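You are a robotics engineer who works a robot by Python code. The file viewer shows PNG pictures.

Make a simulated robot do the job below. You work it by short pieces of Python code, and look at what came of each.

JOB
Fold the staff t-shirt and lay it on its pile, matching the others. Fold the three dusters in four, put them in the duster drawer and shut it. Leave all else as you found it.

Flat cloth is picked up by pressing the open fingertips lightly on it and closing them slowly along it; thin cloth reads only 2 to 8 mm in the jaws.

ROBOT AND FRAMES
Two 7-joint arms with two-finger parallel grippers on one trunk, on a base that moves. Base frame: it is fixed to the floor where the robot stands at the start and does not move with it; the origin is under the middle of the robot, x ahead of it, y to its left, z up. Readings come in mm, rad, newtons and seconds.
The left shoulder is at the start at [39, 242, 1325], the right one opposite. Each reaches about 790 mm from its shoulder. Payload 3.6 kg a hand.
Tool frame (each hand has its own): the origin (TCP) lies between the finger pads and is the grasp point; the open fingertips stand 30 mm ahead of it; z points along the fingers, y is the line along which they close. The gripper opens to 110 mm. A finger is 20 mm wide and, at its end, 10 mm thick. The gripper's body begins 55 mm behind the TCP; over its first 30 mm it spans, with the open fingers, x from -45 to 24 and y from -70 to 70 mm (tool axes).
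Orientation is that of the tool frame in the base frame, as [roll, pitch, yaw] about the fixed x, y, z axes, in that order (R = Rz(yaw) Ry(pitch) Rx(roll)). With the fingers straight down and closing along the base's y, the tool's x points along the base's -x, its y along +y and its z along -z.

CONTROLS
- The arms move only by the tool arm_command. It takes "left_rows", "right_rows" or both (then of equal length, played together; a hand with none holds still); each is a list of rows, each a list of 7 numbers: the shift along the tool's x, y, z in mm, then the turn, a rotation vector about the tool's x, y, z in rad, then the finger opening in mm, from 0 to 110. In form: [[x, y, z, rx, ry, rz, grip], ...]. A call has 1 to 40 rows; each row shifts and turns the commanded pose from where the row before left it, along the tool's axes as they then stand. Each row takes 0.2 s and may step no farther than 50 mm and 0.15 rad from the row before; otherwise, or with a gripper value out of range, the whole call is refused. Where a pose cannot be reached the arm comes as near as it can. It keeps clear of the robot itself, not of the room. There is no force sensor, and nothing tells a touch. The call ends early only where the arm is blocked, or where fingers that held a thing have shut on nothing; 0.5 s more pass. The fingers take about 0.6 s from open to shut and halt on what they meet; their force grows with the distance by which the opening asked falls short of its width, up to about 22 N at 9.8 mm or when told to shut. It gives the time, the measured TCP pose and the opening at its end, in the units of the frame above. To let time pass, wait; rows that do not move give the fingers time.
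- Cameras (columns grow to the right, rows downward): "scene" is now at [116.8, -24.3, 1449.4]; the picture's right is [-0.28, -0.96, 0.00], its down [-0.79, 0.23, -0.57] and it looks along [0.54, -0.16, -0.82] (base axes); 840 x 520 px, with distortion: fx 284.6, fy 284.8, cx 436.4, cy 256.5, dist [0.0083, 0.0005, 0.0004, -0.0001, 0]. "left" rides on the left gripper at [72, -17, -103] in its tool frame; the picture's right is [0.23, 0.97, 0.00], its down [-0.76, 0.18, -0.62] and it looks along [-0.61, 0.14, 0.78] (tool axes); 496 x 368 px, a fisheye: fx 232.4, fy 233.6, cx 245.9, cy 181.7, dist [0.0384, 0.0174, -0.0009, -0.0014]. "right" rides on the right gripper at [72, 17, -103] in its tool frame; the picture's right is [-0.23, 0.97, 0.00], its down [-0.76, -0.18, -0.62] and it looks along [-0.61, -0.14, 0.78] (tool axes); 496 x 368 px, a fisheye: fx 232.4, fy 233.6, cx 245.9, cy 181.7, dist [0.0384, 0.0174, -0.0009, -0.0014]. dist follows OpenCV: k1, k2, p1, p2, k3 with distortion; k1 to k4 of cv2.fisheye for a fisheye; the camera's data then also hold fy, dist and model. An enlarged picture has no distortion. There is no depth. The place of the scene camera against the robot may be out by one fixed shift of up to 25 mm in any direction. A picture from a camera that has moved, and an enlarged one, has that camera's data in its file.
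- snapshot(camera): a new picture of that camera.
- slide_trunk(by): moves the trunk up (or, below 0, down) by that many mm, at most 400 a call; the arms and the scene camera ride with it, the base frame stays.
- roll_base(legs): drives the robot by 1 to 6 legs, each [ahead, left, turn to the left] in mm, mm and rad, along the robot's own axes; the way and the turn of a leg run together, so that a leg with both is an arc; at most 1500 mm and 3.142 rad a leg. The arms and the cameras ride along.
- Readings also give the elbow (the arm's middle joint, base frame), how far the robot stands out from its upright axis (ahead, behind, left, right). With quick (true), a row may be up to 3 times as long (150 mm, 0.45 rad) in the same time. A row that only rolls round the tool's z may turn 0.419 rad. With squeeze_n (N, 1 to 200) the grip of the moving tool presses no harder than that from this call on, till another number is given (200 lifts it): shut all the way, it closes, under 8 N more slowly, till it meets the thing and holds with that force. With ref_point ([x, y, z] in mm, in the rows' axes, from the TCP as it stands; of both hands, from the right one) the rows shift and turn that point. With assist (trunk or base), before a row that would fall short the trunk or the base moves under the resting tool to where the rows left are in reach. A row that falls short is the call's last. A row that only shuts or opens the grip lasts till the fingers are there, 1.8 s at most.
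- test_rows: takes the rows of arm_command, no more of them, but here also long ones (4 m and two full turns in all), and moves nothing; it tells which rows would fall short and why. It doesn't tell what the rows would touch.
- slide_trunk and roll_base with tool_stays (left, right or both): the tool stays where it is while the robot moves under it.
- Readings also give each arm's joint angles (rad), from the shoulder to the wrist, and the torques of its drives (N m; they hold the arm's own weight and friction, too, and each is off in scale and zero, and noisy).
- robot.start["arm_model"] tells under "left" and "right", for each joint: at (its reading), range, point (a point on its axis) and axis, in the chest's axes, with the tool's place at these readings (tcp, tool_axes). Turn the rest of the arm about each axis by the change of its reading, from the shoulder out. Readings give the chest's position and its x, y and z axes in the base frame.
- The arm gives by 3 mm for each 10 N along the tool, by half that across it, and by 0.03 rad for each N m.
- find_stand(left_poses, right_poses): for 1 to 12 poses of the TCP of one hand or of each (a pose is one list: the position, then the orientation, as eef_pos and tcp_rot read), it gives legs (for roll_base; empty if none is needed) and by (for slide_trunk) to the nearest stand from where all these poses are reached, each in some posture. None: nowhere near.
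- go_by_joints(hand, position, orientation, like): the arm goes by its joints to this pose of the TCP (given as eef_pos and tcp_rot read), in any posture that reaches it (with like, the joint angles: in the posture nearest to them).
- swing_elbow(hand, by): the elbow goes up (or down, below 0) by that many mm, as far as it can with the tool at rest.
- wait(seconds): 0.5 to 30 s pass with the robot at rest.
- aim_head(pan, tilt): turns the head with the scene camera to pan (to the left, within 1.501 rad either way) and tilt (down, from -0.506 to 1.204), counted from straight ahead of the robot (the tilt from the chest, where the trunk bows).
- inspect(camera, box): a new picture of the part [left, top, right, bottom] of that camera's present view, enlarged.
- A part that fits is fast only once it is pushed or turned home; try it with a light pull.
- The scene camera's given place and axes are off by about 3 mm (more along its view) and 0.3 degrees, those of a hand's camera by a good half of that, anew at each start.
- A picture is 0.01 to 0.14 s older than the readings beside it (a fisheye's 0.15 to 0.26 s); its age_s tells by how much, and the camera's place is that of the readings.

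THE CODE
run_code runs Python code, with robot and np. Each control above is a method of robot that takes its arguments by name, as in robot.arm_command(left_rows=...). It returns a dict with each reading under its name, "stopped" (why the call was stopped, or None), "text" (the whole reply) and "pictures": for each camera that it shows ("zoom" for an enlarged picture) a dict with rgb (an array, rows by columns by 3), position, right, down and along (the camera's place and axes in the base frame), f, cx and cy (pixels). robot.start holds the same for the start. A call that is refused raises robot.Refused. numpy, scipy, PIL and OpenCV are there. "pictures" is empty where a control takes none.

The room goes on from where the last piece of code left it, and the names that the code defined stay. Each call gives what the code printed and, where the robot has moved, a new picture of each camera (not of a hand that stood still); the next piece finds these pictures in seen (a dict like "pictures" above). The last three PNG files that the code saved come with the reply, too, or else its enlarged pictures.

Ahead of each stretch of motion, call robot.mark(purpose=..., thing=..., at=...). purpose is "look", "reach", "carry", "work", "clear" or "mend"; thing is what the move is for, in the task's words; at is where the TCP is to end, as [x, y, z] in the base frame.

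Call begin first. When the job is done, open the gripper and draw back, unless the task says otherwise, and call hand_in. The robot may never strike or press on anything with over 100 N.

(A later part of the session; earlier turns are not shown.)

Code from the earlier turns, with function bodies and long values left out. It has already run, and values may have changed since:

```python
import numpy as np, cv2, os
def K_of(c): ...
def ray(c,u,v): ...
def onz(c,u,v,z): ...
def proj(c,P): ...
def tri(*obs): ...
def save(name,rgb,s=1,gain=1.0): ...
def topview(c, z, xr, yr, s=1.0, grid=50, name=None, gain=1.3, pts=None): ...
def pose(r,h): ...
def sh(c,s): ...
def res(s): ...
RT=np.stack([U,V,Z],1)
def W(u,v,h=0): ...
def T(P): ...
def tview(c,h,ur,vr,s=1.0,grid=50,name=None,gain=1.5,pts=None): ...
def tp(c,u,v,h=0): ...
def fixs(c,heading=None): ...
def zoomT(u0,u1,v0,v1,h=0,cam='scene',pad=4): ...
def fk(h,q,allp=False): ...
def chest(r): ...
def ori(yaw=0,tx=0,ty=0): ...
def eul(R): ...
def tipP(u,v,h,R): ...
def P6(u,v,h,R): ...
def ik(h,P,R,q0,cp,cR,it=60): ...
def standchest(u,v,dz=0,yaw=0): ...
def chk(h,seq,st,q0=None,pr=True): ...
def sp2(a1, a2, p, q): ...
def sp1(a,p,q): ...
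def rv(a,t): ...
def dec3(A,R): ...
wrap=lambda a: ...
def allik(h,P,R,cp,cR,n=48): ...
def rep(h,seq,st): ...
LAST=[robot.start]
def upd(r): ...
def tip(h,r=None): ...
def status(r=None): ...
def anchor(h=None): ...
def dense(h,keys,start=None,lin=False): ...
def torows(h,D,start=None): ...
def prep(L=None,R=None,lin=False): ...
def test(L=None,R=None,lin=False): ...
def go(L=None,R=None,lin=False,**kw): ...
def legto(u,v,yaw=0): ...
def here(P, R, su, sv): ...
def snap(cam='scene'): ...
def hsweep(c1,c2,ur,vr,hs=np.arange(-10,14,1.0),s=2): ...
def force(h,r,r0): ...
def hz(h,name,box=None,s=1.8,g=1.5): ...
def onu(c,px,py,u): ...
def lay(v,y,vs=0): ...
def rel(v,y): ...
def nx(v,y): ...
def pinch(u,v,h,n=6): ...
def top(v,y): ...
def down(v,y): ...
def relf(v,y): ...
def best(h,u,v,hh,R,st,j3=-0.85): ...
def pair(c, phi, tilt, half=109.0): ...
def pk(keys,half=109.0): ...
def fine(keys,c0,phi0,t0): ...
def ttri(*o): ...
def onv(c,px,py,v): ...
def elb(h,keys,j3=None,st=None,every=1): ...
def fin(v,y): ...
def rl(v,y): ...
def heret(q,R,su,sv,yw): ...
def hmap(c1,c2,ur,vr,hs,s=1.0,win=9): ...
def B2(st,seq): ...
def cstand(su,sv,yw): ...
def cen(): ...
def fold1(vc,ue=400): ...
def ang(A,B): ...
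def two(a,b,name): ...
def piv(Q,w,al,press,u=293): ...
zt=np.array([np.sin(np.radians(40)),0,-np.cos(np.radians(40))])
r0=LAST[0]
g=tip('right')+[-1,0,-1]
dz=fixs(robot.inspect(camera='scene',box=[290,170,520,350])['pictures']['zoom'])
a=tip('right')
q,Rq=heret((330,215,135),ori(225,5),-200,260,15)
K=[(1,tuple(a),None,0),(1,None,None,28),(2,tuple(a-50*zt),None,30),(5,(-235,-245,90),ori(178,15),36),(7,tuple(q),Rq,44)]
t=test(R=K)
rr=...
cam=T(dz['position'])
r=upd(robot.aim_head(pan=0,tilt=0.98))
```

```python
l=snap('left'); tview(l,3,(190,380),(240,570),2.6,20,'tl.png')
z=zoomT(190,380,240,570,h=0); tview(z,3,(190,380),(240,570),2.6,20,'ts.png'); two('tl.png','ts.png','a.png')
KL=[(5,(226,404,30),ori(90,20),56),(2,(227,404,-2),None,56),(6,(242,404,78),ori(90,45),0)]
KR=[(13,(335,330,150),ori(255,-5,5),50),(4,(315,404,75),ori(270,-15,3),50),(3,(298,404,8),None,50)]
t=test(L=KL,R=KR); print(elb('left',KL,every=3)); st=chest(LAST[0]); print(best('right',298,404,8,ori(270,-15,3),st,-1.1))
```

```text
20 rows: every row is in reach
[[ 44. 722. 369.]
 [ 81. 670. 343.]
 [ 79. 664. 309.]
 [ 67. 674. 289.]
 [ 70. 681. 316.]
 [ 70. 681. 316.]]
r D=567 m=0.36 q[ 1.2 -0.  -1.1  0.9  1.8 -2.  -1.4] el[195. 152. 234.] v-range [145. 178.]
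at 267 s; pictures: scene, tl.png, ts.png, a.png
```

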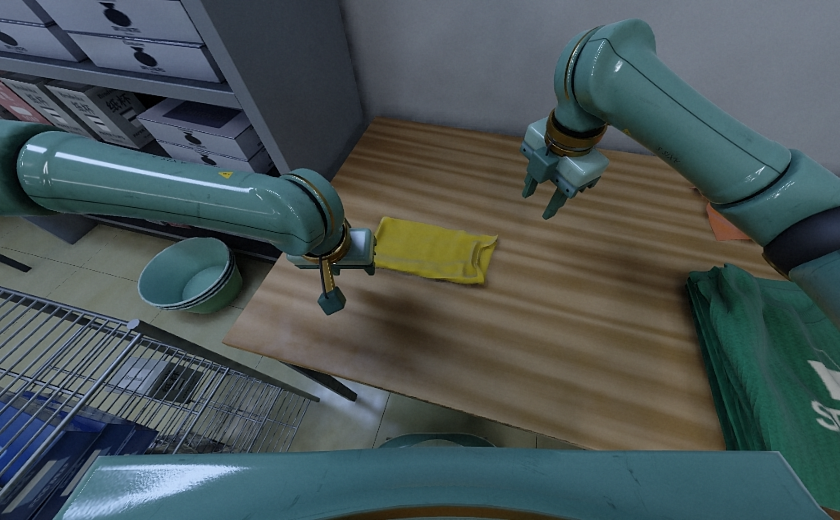

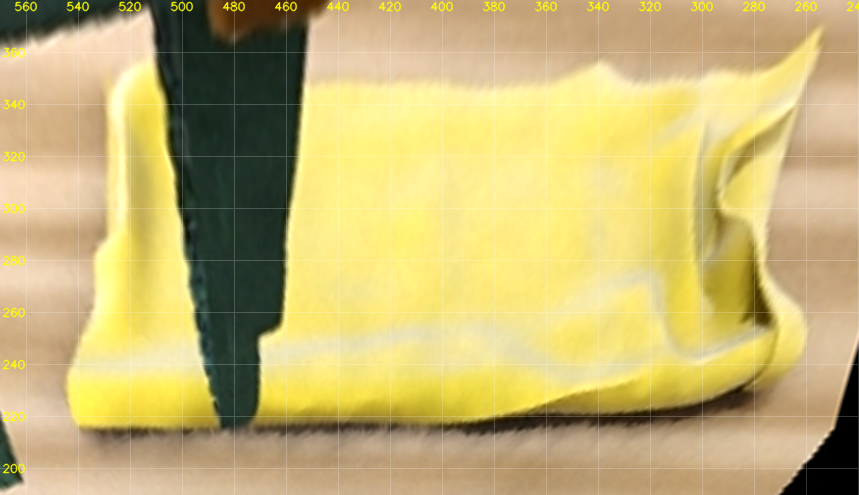

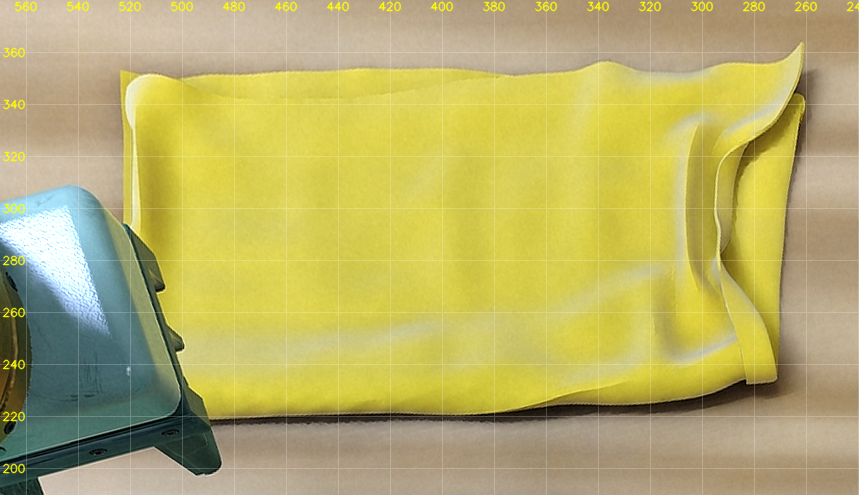

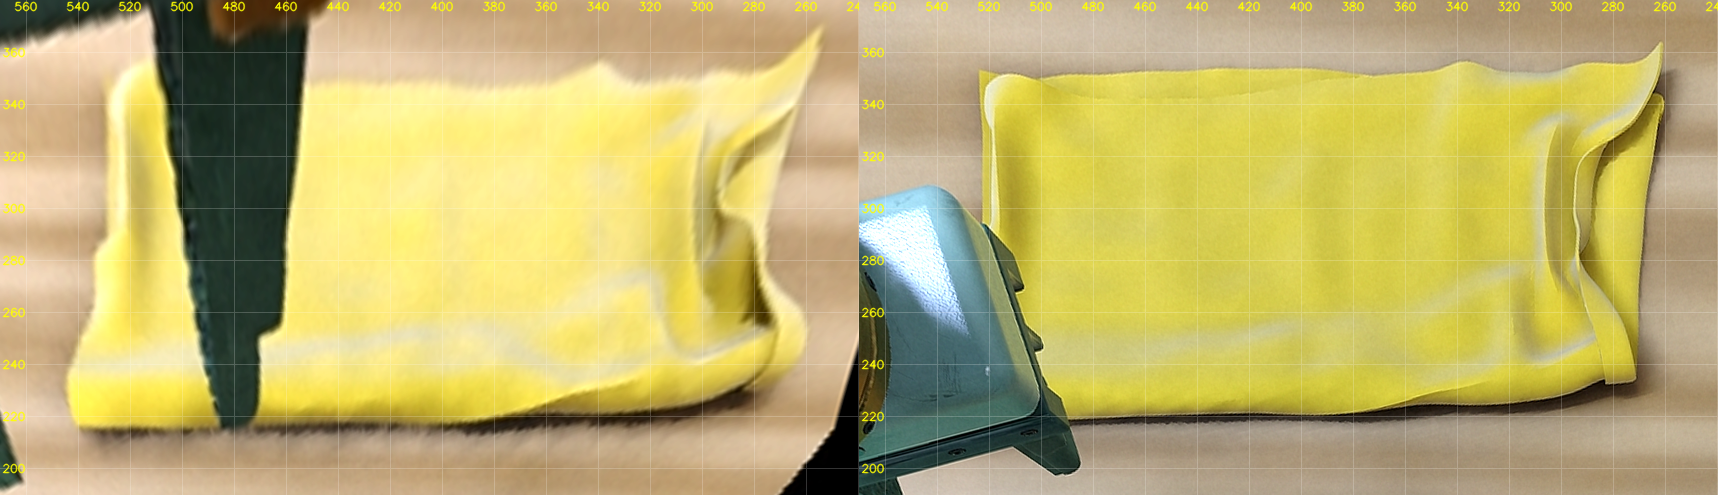

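```python
robot.mark(purpose='reach',thing='yellow duster',at=[float(x) for x in tipP(228,404,-3,ori(90,7))])
r0=LAST[0]
KL=[(4,(224,410,38),ori(91,8),56),(2,(228,404,9),ori(90,7),56),(2,(228,404,-3),None,56),(4,None,None,16),(1,None,None,0)]
KR=[(9,(345,300,150),ori(262,-8,4),50)]
r=go(L=KL,R=KR,lin=True)
zl=hz('left','zl.png',[130,40,370,240])
z=zoomT(190,380,270,540,h=0); save('z.png',z['rgb'],1.3,1.4)
```

```text
t 271.6 stopped None base [-204.  256.] 14.7 out [640.0, 320.0, 370.0, 390.0] chest [406.1, 261.7, 1176.1]
  left tip [228.6 403.1  -0.5] z [ 0.12  0.   -0.99] yaw 90 w 2.6 q [ 1.57  0.3  -1.87  1.74  1.65 -1.45  1.7 ] el [ 87. 651. 313.]
  right tip [344.5 299.8 149.9] z [-0.14  0.07 -0.99] yaw -98 w 49.8 q [ 1.37  0.31 -0.99  1.37  2.25 -2.48 -0.85] el [234.  47. 279.]
  err left [ 0.7 -1.   2.5] tq [12.76, -1.5, 3.34, 1.08, 0.15, 0.24, 0.02]
  err right [-0.5 -0.2 -0.1] tq [11.87, -0.71, 4.95, 3.69, 0.06, 0.13, 0.02]
at 272 s; pictures: scene, right, left, zl.png, z.png
```

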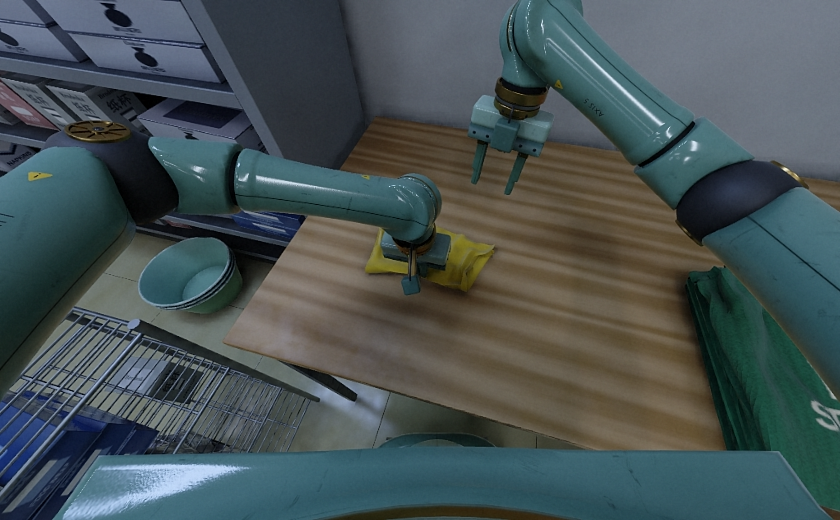

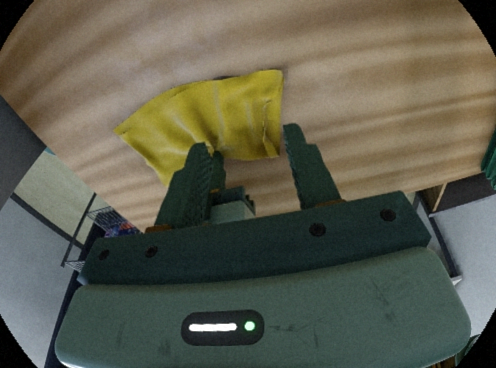

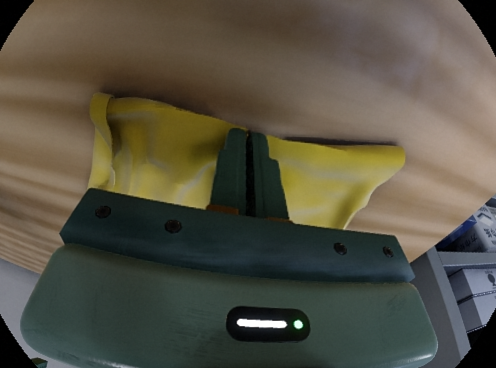

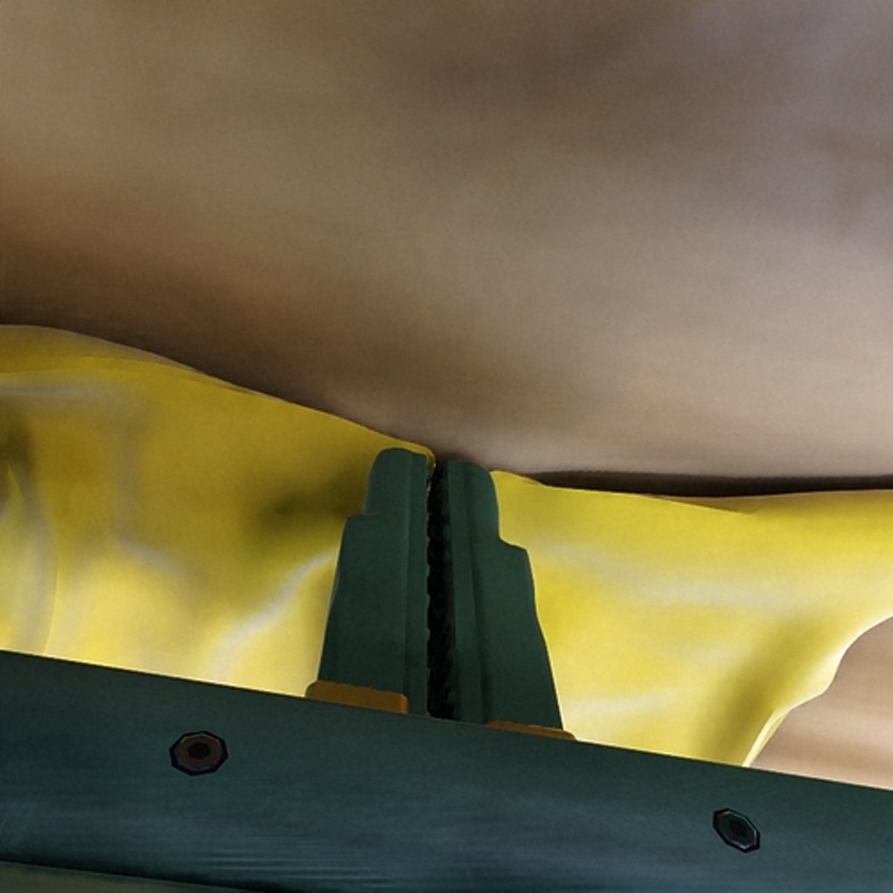

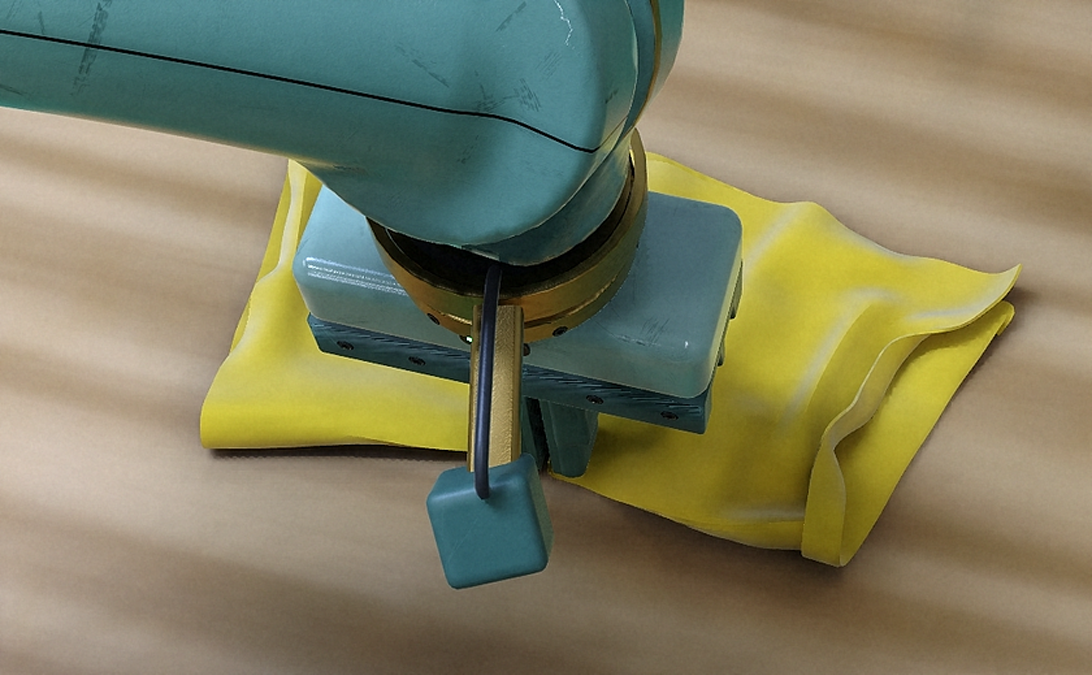

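```python
zr=hz('right','zr.png',[105,55,300,200],1.8,1.8)
zl=hz('left','zl.png',[215,105,285,175],1.8,2.0)
z=zoomT(205,260,380,430,h=5,pad=6); save('z.png',z['rgb'],1.3,1.8)
```

```text
at 272 s; pictures: zr.png, zl.png, z.png
```

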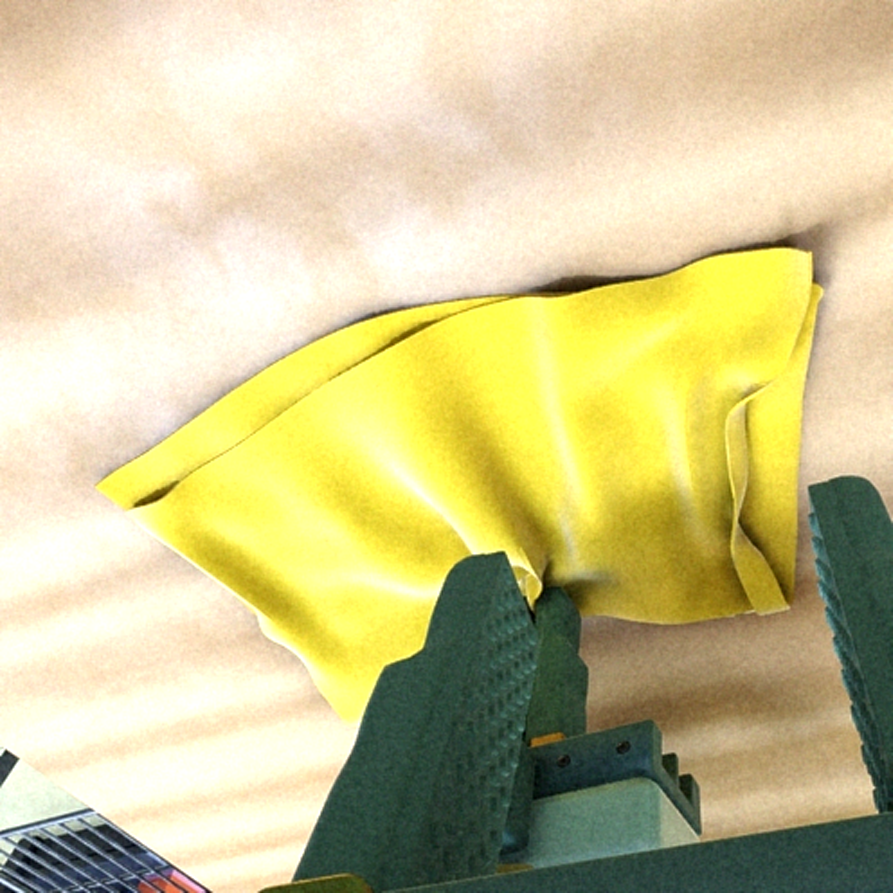

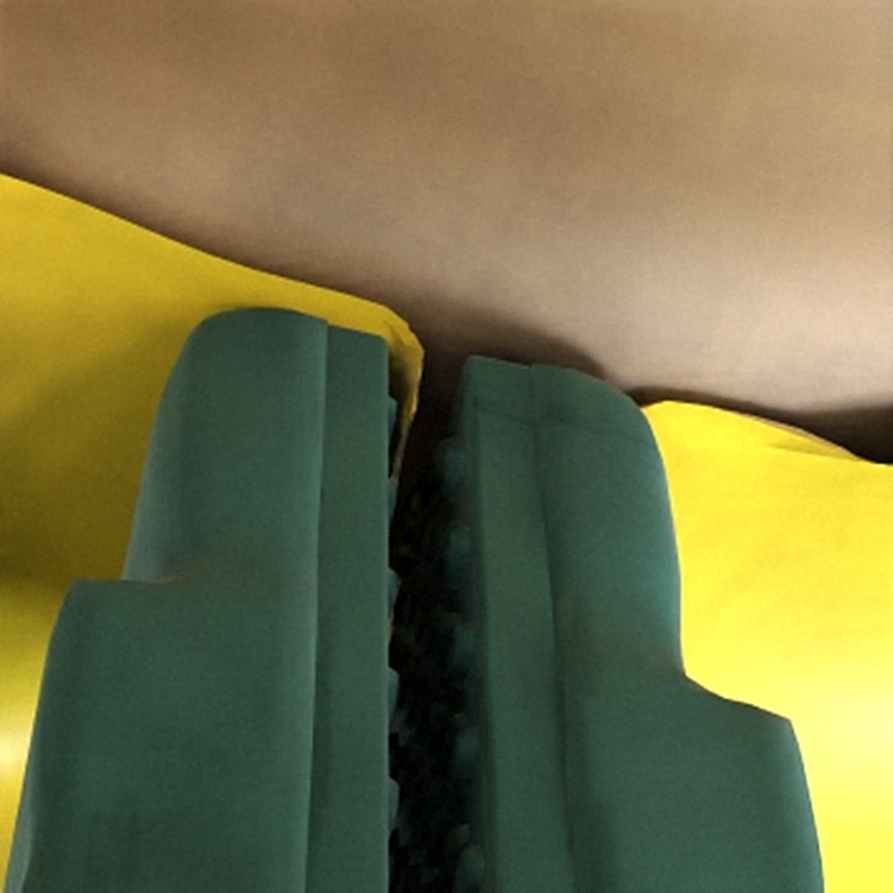

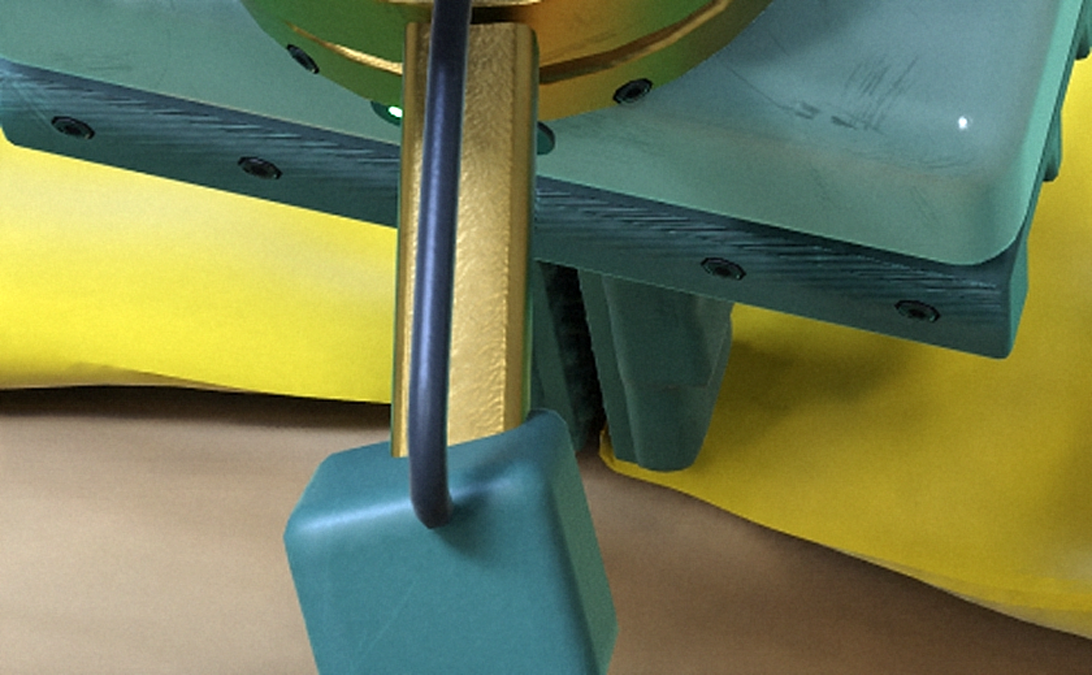

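```python
robot.mark(purpose='work',thing='yellow duster',at=[float(x) for x in tipP(228,404,72,ori(90,45))])
r=go(L=[(2,(228,404,18),ori(90,18),None),(4,(228,404,72),ori(90,45),None)])
zr=hz('right','zr.png',[105,45,300,200],1.8,1.6)
z=zoomT(190,380,290,520,h=30); save('z.png',z['rgb'],1.3,1.4)
```

```text
t 273.4 stopped None base [-204.  256.] 14.7 out [640.0, 320.0, 410.0, 390.0] chest [406.6, 261.8, 1176.1]
  left tip [228.4 404.   72.5] z [ 0.71 -0.   -0.71] yaw 90 w 2.6 q [ 1.56  0.42 -1.95  2.24  0.91 -1.74  2.34] el [ 67. 682. 309.]
  right tip [344.6 299.4 149.8] z [-0.14  0.07 -0.99] yaw -98 w 49.8 q [ 1.37  0.31 -0.99  1.37  2.25 -2.48 -0.85] el [234.  47. 279.]
  err left [0.5 0.  0.5] tq [13.34, -1.19, 4.31, 1.76, -0.65, -0.04, -0.02]
at 273 s; pictures: scene, left, zr.png, z.png
```

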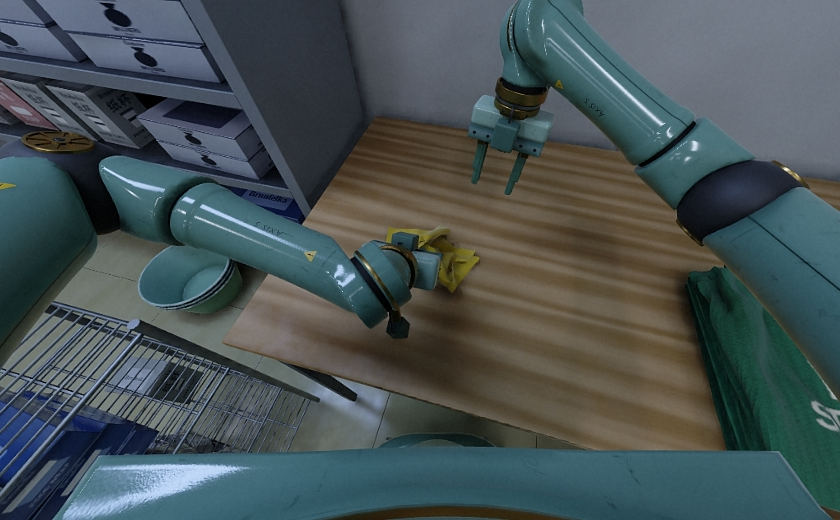

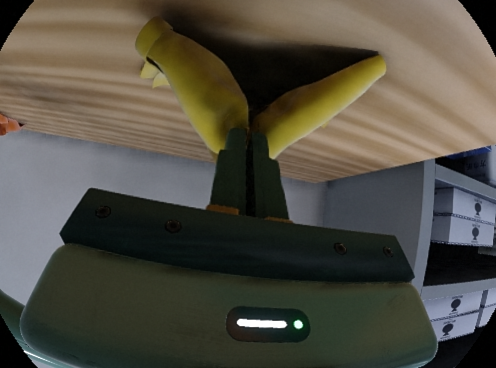

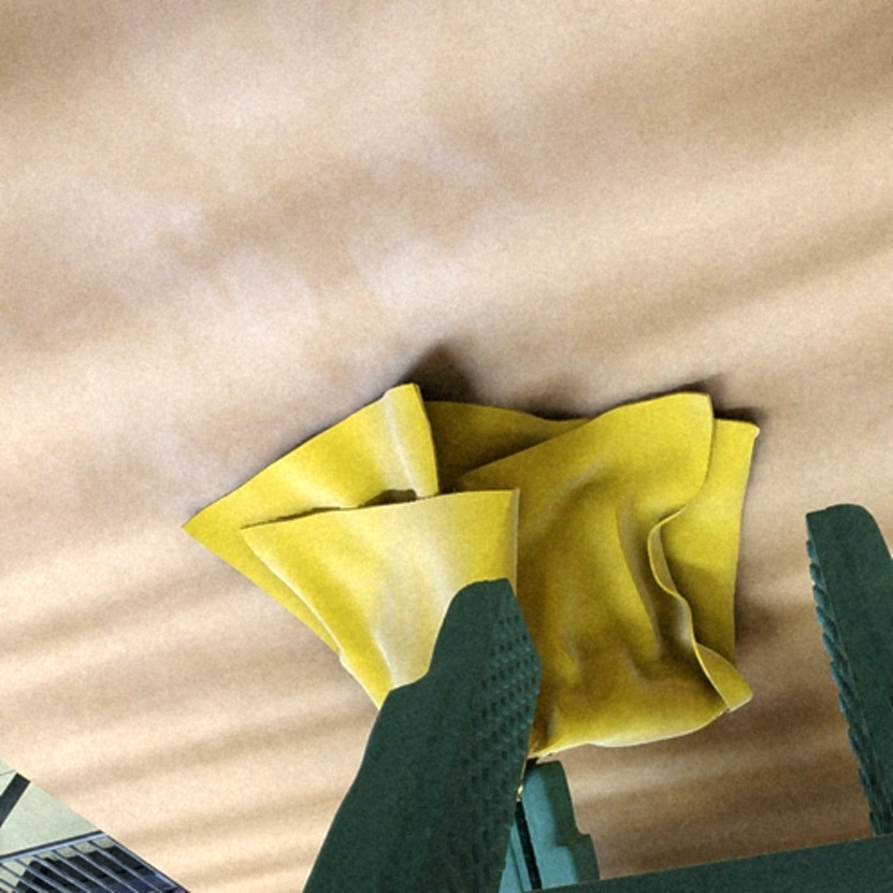

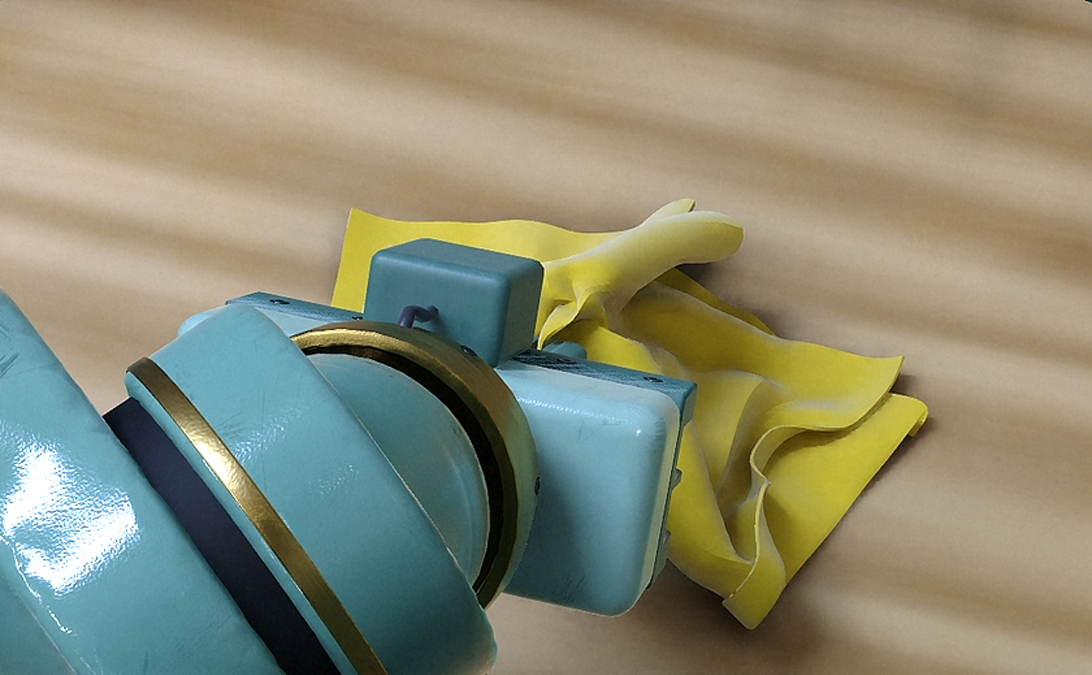

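```python
S=1.3;H=1.8
print('top',ttri((z,742/S,232/S),(zr,518/H,489/H)),'bottom',ttri((z,692/S,200/S),(zr,412/H,384/H)))
print('far-left corner',ttri((z,351/S,209/S),(zr,183/H,527/H)),'far right',ttri((z,927/S,410/S),(zr,758/H,428/H)),'top far right',ttri((z,903/S,356/S),(zr,709/H,394/H)),'near right',ttri((z,750/S,627/S),(zr,750/H,700/H)))
z2=zoomT(230,350,340,450,h=50); save('z2.png',z2['rgb'],1.3,1.4)
zl=hz('left','zl.png',[120,0,400,200],1.8,2.5)
```

```text
top (array([316., 359.,  43.]), [0.1, 0.1]) bottom (array([347., 382.,  17.]), [0.2, 0.2])
far-left corner (array([325., 499.,   2.]), [0.2, 0.2]) far right (array([290., 290.,   6.]), [0.2, 0.2]) top far right (array([307., 301.,   8.]), [0.0, 0.0]) near right (array([190., 326.,  26.]), [0.5, 0.5])
at 273 s; pictures: z2.png, zl.png
```

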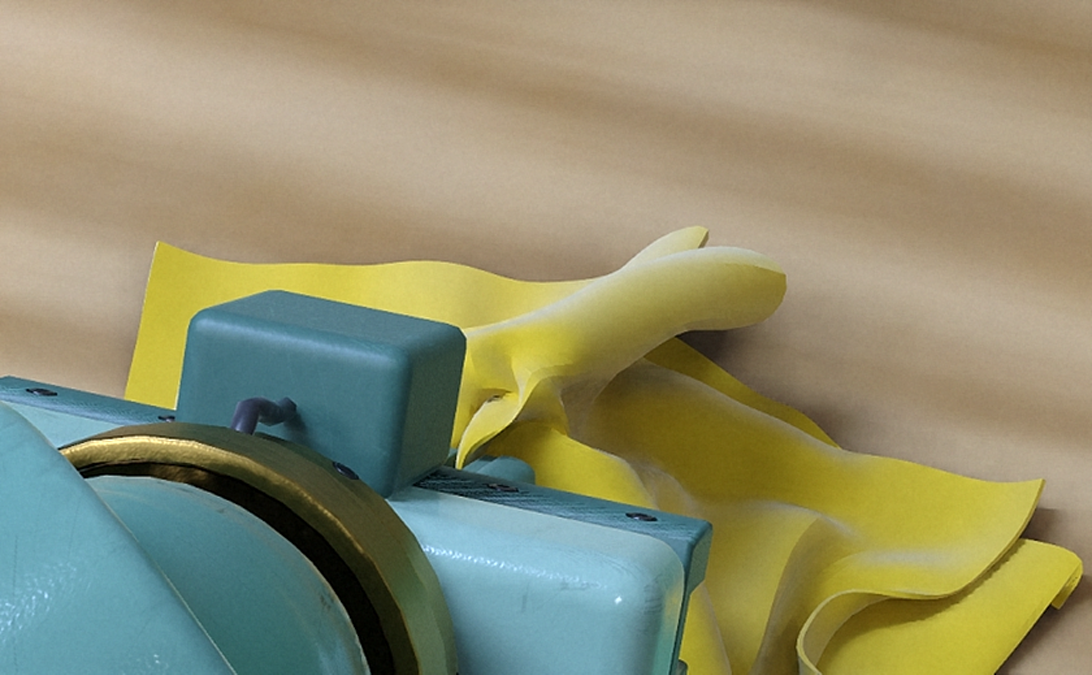

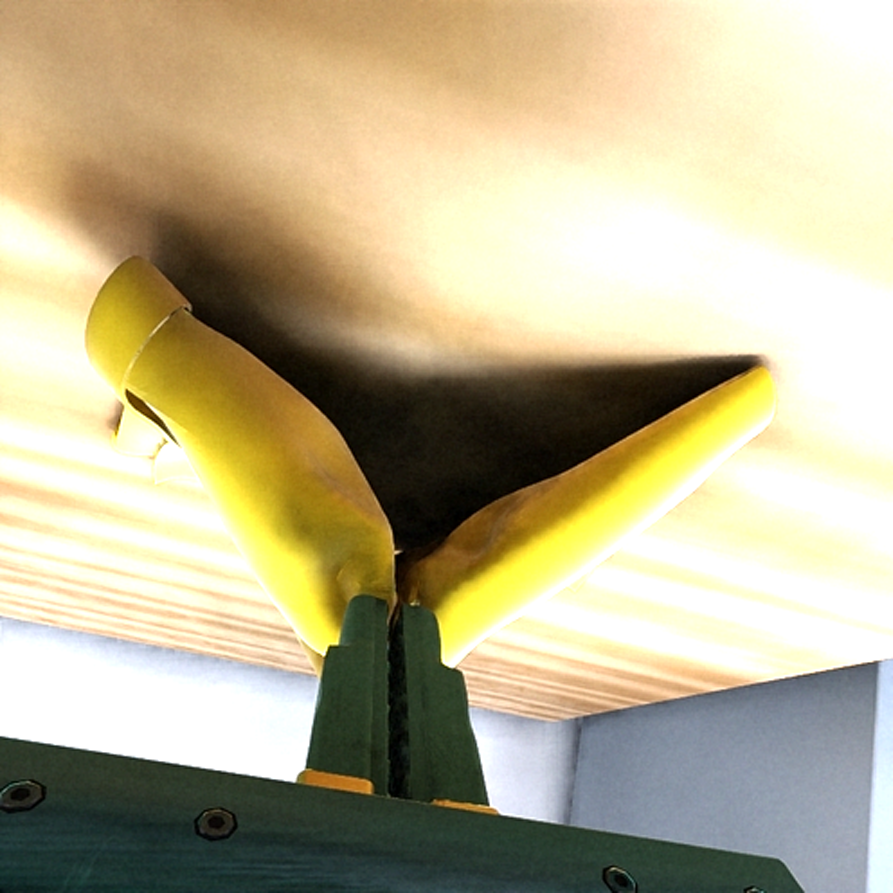

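```python
KL=[(4,(230,400,88),ori(88,24),None)]
KR=[(5,(335,385,105),ori(264,-16,2),70)]
t=test(L=KL,R=KR)
if 'every row' in t['text']:
    robot.mark(purpose='reach',thing='yellow duster',at=[float(x) for x in tipP(290,390,12,ori(264,-16,2))])
    r=go(L=KL,R=KR)
    zr=hz('right','zr.png',[130,30,370,230],1.8,1.6)
    z=zoomT(190,380,290,520,h=30); save('z.png',z['rgb'],1.3,1.4)
```

```text
5 rows: every row is in reach
t 274.9 stopped None base [-204.  256.] 14.7 out [670.0, 320.0, 390.0, 300.0] chest [406.4, 261.6, 1176.6]
  left tip [230.3 399.5  88.2] z [ 0.4   0.   -0.92] yaw 88 w 2.6 q [ 1.72  0.38 -1.84  2.07  1.46 -1.56  1.99] el [ 80. 673. 361.]
  right tip [334.7 385.1 104.5] z [-0.28  0.04 -0.96] yaw -96 w 69.6 q [ 1.38 -0.04 -0.95  0.84  2.06 -2.41 -1.1 ] el [212. 155. 281.]
  err left [ 0.5 -0.5  0.3] tq [14.58, -0.97, 4.74, 0.56, -0.51, -0.02, 0.06]
  err right [-0.3  0.1 -0.5] tq [12.77, -2.58, 3.31, 5.86, 0.06, 0.22, 0.03]
at 275 s; pictures: scene, right, left, zr.png, z.png
```

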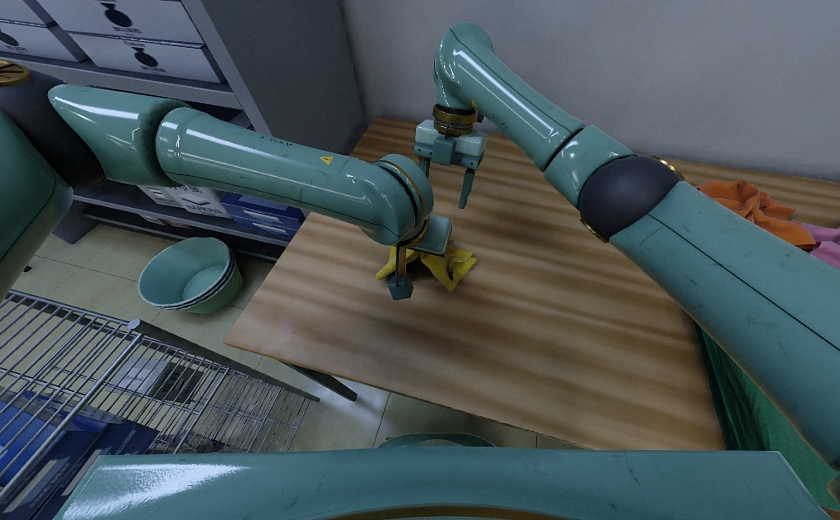

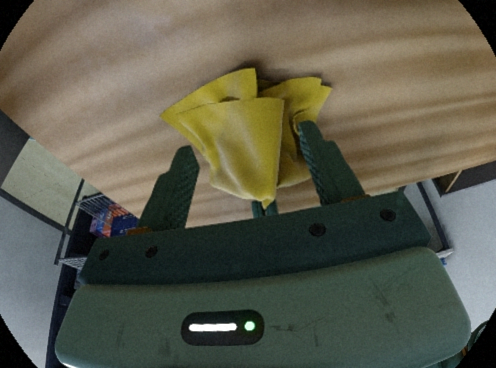

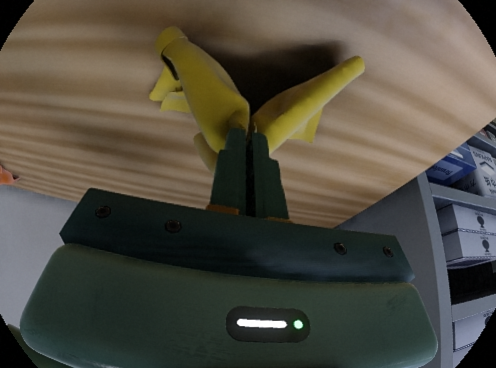

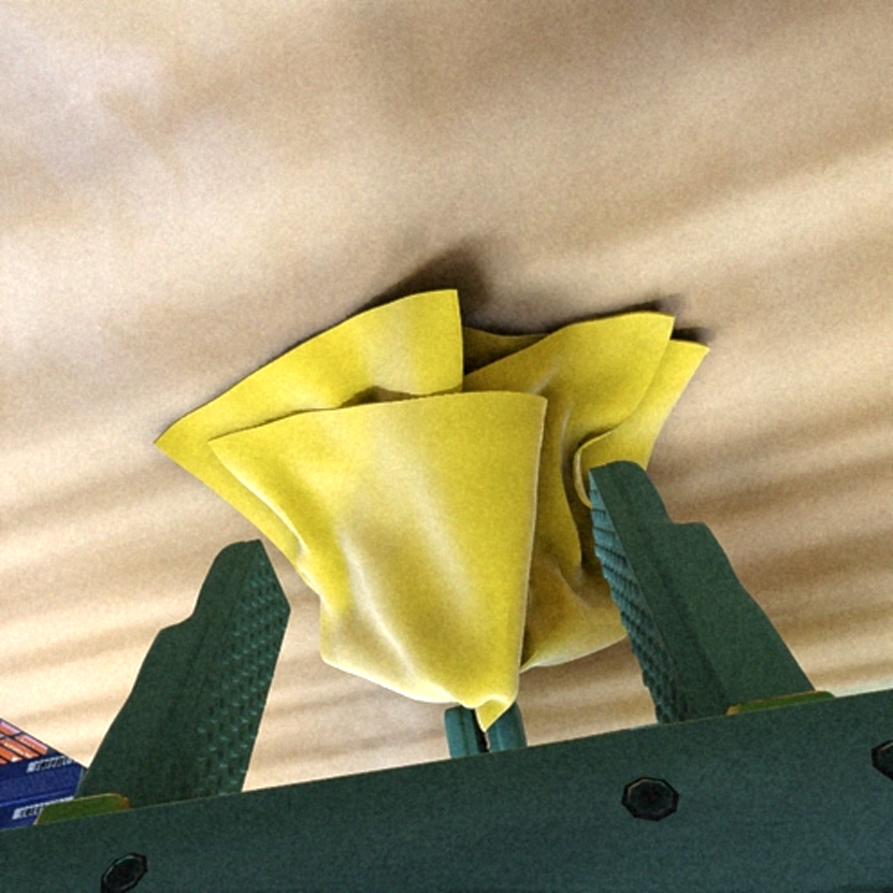

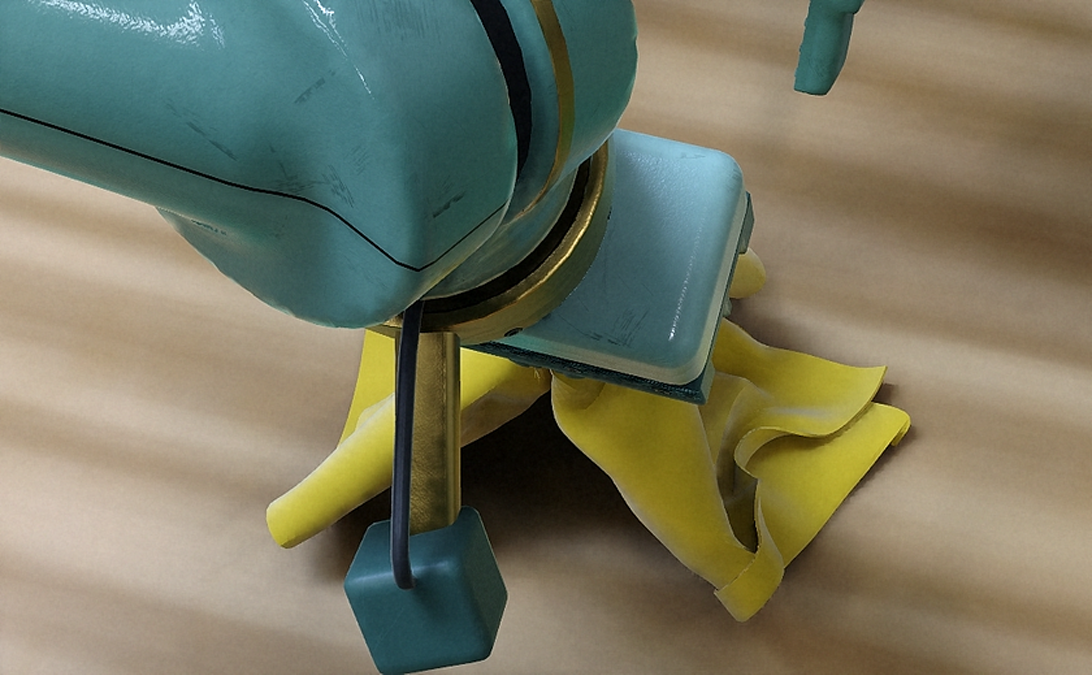

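```python
print('top',ttri((z,764/S,275/S),(zr,546/H,398/H)), [tp(zr,457/H,290/H,h) for h in (15,25,35)], [onu(zr,485/H,725/H,u) for u in (235,245,255)])
KR=[(3,(300,389,58),ori(260,-22,2),72),(2,(286,390,26),None,72),(3,None,None,22),(1,None,None,0)]
t=test(R=KR,lin=True)
if 'every row' in t['text']:
    r=go(R=KR,lin=True)
    zr=hz('right','zr.png',[130,20,370,230],1.8,1.6)
    zl=hz('left','zl.png',[120,0,400,200],1.8,2.2)
```

```text
top (array([308., 351.,  35.]), [1.9, 1.9]) [array([337.4, 369.8,  15. ]), array([342.6, 369.1,  25. ]), array([347.7, 368.4,  35. ])] [array([235., 398.,  98.]), array([245., 396., 103.]), array([255., 394., 109.])]
9 rows: every row is in reach
t 278.5 stopped None base [-204.  256.] 14.7 out [630.0, 320.0, 390.0, 300.0] chest [406.3, 261.9, 1176.6]
  left tip [230.3 399.8  88.1] z [ 0.4   0.   -0.91] yaw 88 w 2.6 q [ 1.72  0.38 -1.84  2.07  1.46 -1.56  1.99] el [ 80. 673. 360.]
  right tip [285.5 390.   26. ] z [-0.37  0.03 -0.93] yaw -100 w 4.4 q [ 1.2  -0.05 -0.98  0.88  1.96 -2.28 -1.09] el [192. 152. 231.]
  err right [-0.5  0.   0. ] tq [12.05, -4.46, 3.25, 5.95, 0.19, 0.13, 0.03]
at 279 s; pictures: scene, right, zr.png, zl.png
```

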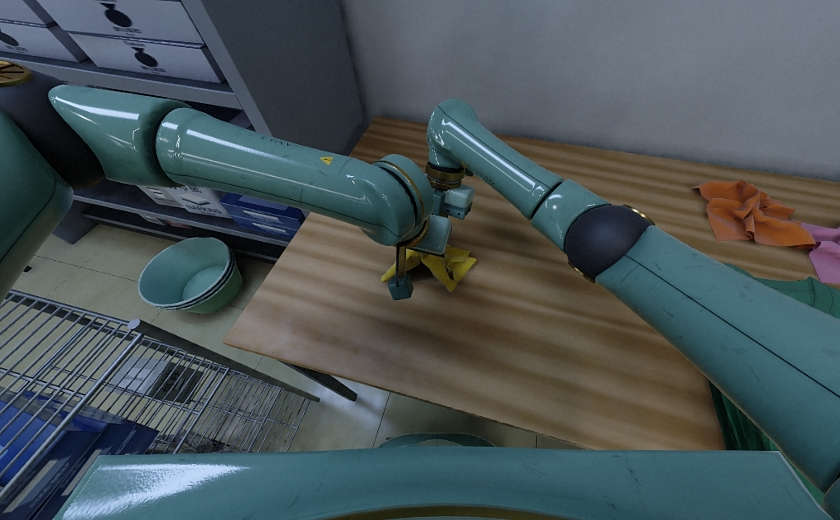

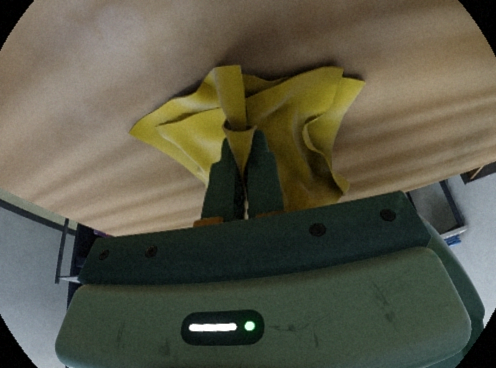

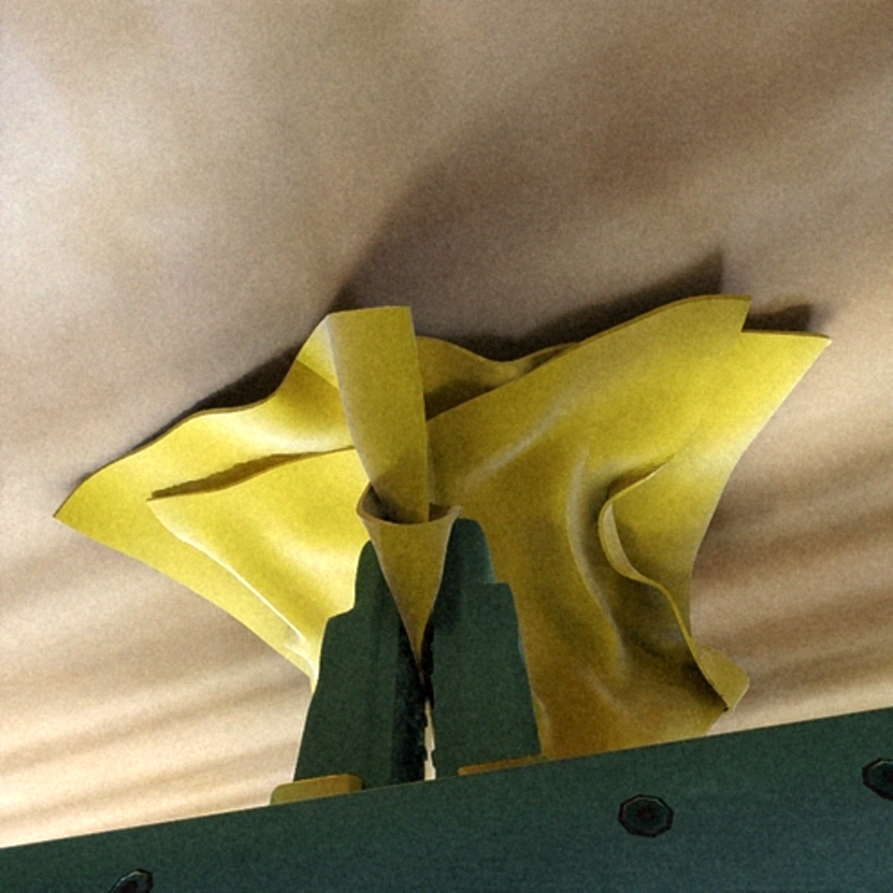

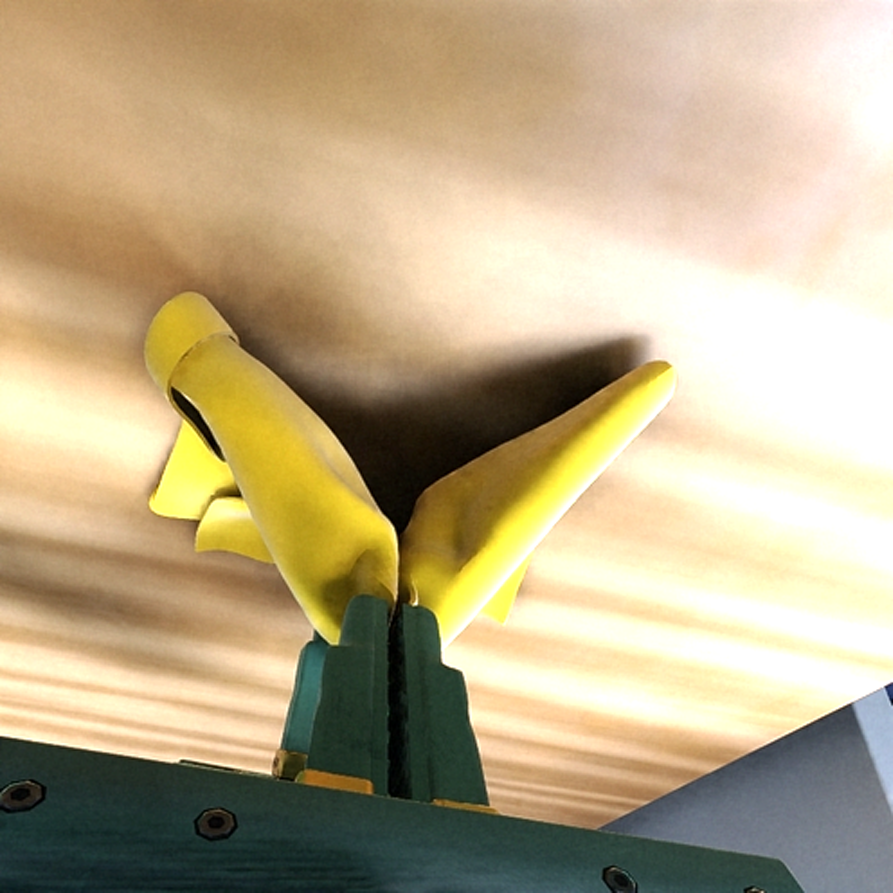

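```python
robot.mark(purpose='work',thing='yellow duster',at=[float(x) for x in tipP(300,340,165,ori(262,12,2))])
KL=[(2,None,None,26),(2,(208,404,122),None,30),(5,(185,520,135),ori(70,10),34)]
KR=[(4,None,None,None),(3,(294,382,75),ori(260,-8,2),None),(4,(300,340,165),ori(262,12,2),None)]
t=test(L=KL,R=KR); print(elb('left',KL,every=3))
if 'every row' in t['text']:
    r=go(L=KL,R=KR)
    zr=hz('right','zr.png',[130,0,370,220],1.8,1.6)
    z=zoomT(230,380,270,420,h=120); save('z.png',z['rgb'],1.3,1.4)
```

```text
11 rows: every row is in reach
[[ 80. 673. 364.]
 [ 74. 681. 393.]
 [ 41. 721. 415.]
 [ -3. 762. 406.]]
t 281.6 stopped None base [-204.  256.] 14.7 out [560.0, 320.0, 510.0, 370.0] chest [406.4, 262.1, 1176.0]
  left tip [185.  520.6 134.7] z [ 0.17 -0.   -0.98] yaw 70 w 32.6 q [ 1.85  0.78 -1.78  2.16  1.89 -1.61  1.28] el [ -4. 764. 394.]
  right tip [299.5 339.  165.5] z [ 0.21  0.03 -0.98] yaw -98 w 4.4 q [ 1.41  0.28 -1.15  1.75  2.03 -2.44 -0.52] el [236.  59. 285.]
  err left [ 0.   0.7 -0.3] tq [14.49, -1.19, 4.68, 0.01, -0.23, 0.12, 0.05]
  err right [-0.5 -0.9  0.5] tq [11.05, -1.81, 5.35, 2.17, -0.2, -0.18, -0.01]
at 282 s; pictures: scene, right, left, zr.png, z.png
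```

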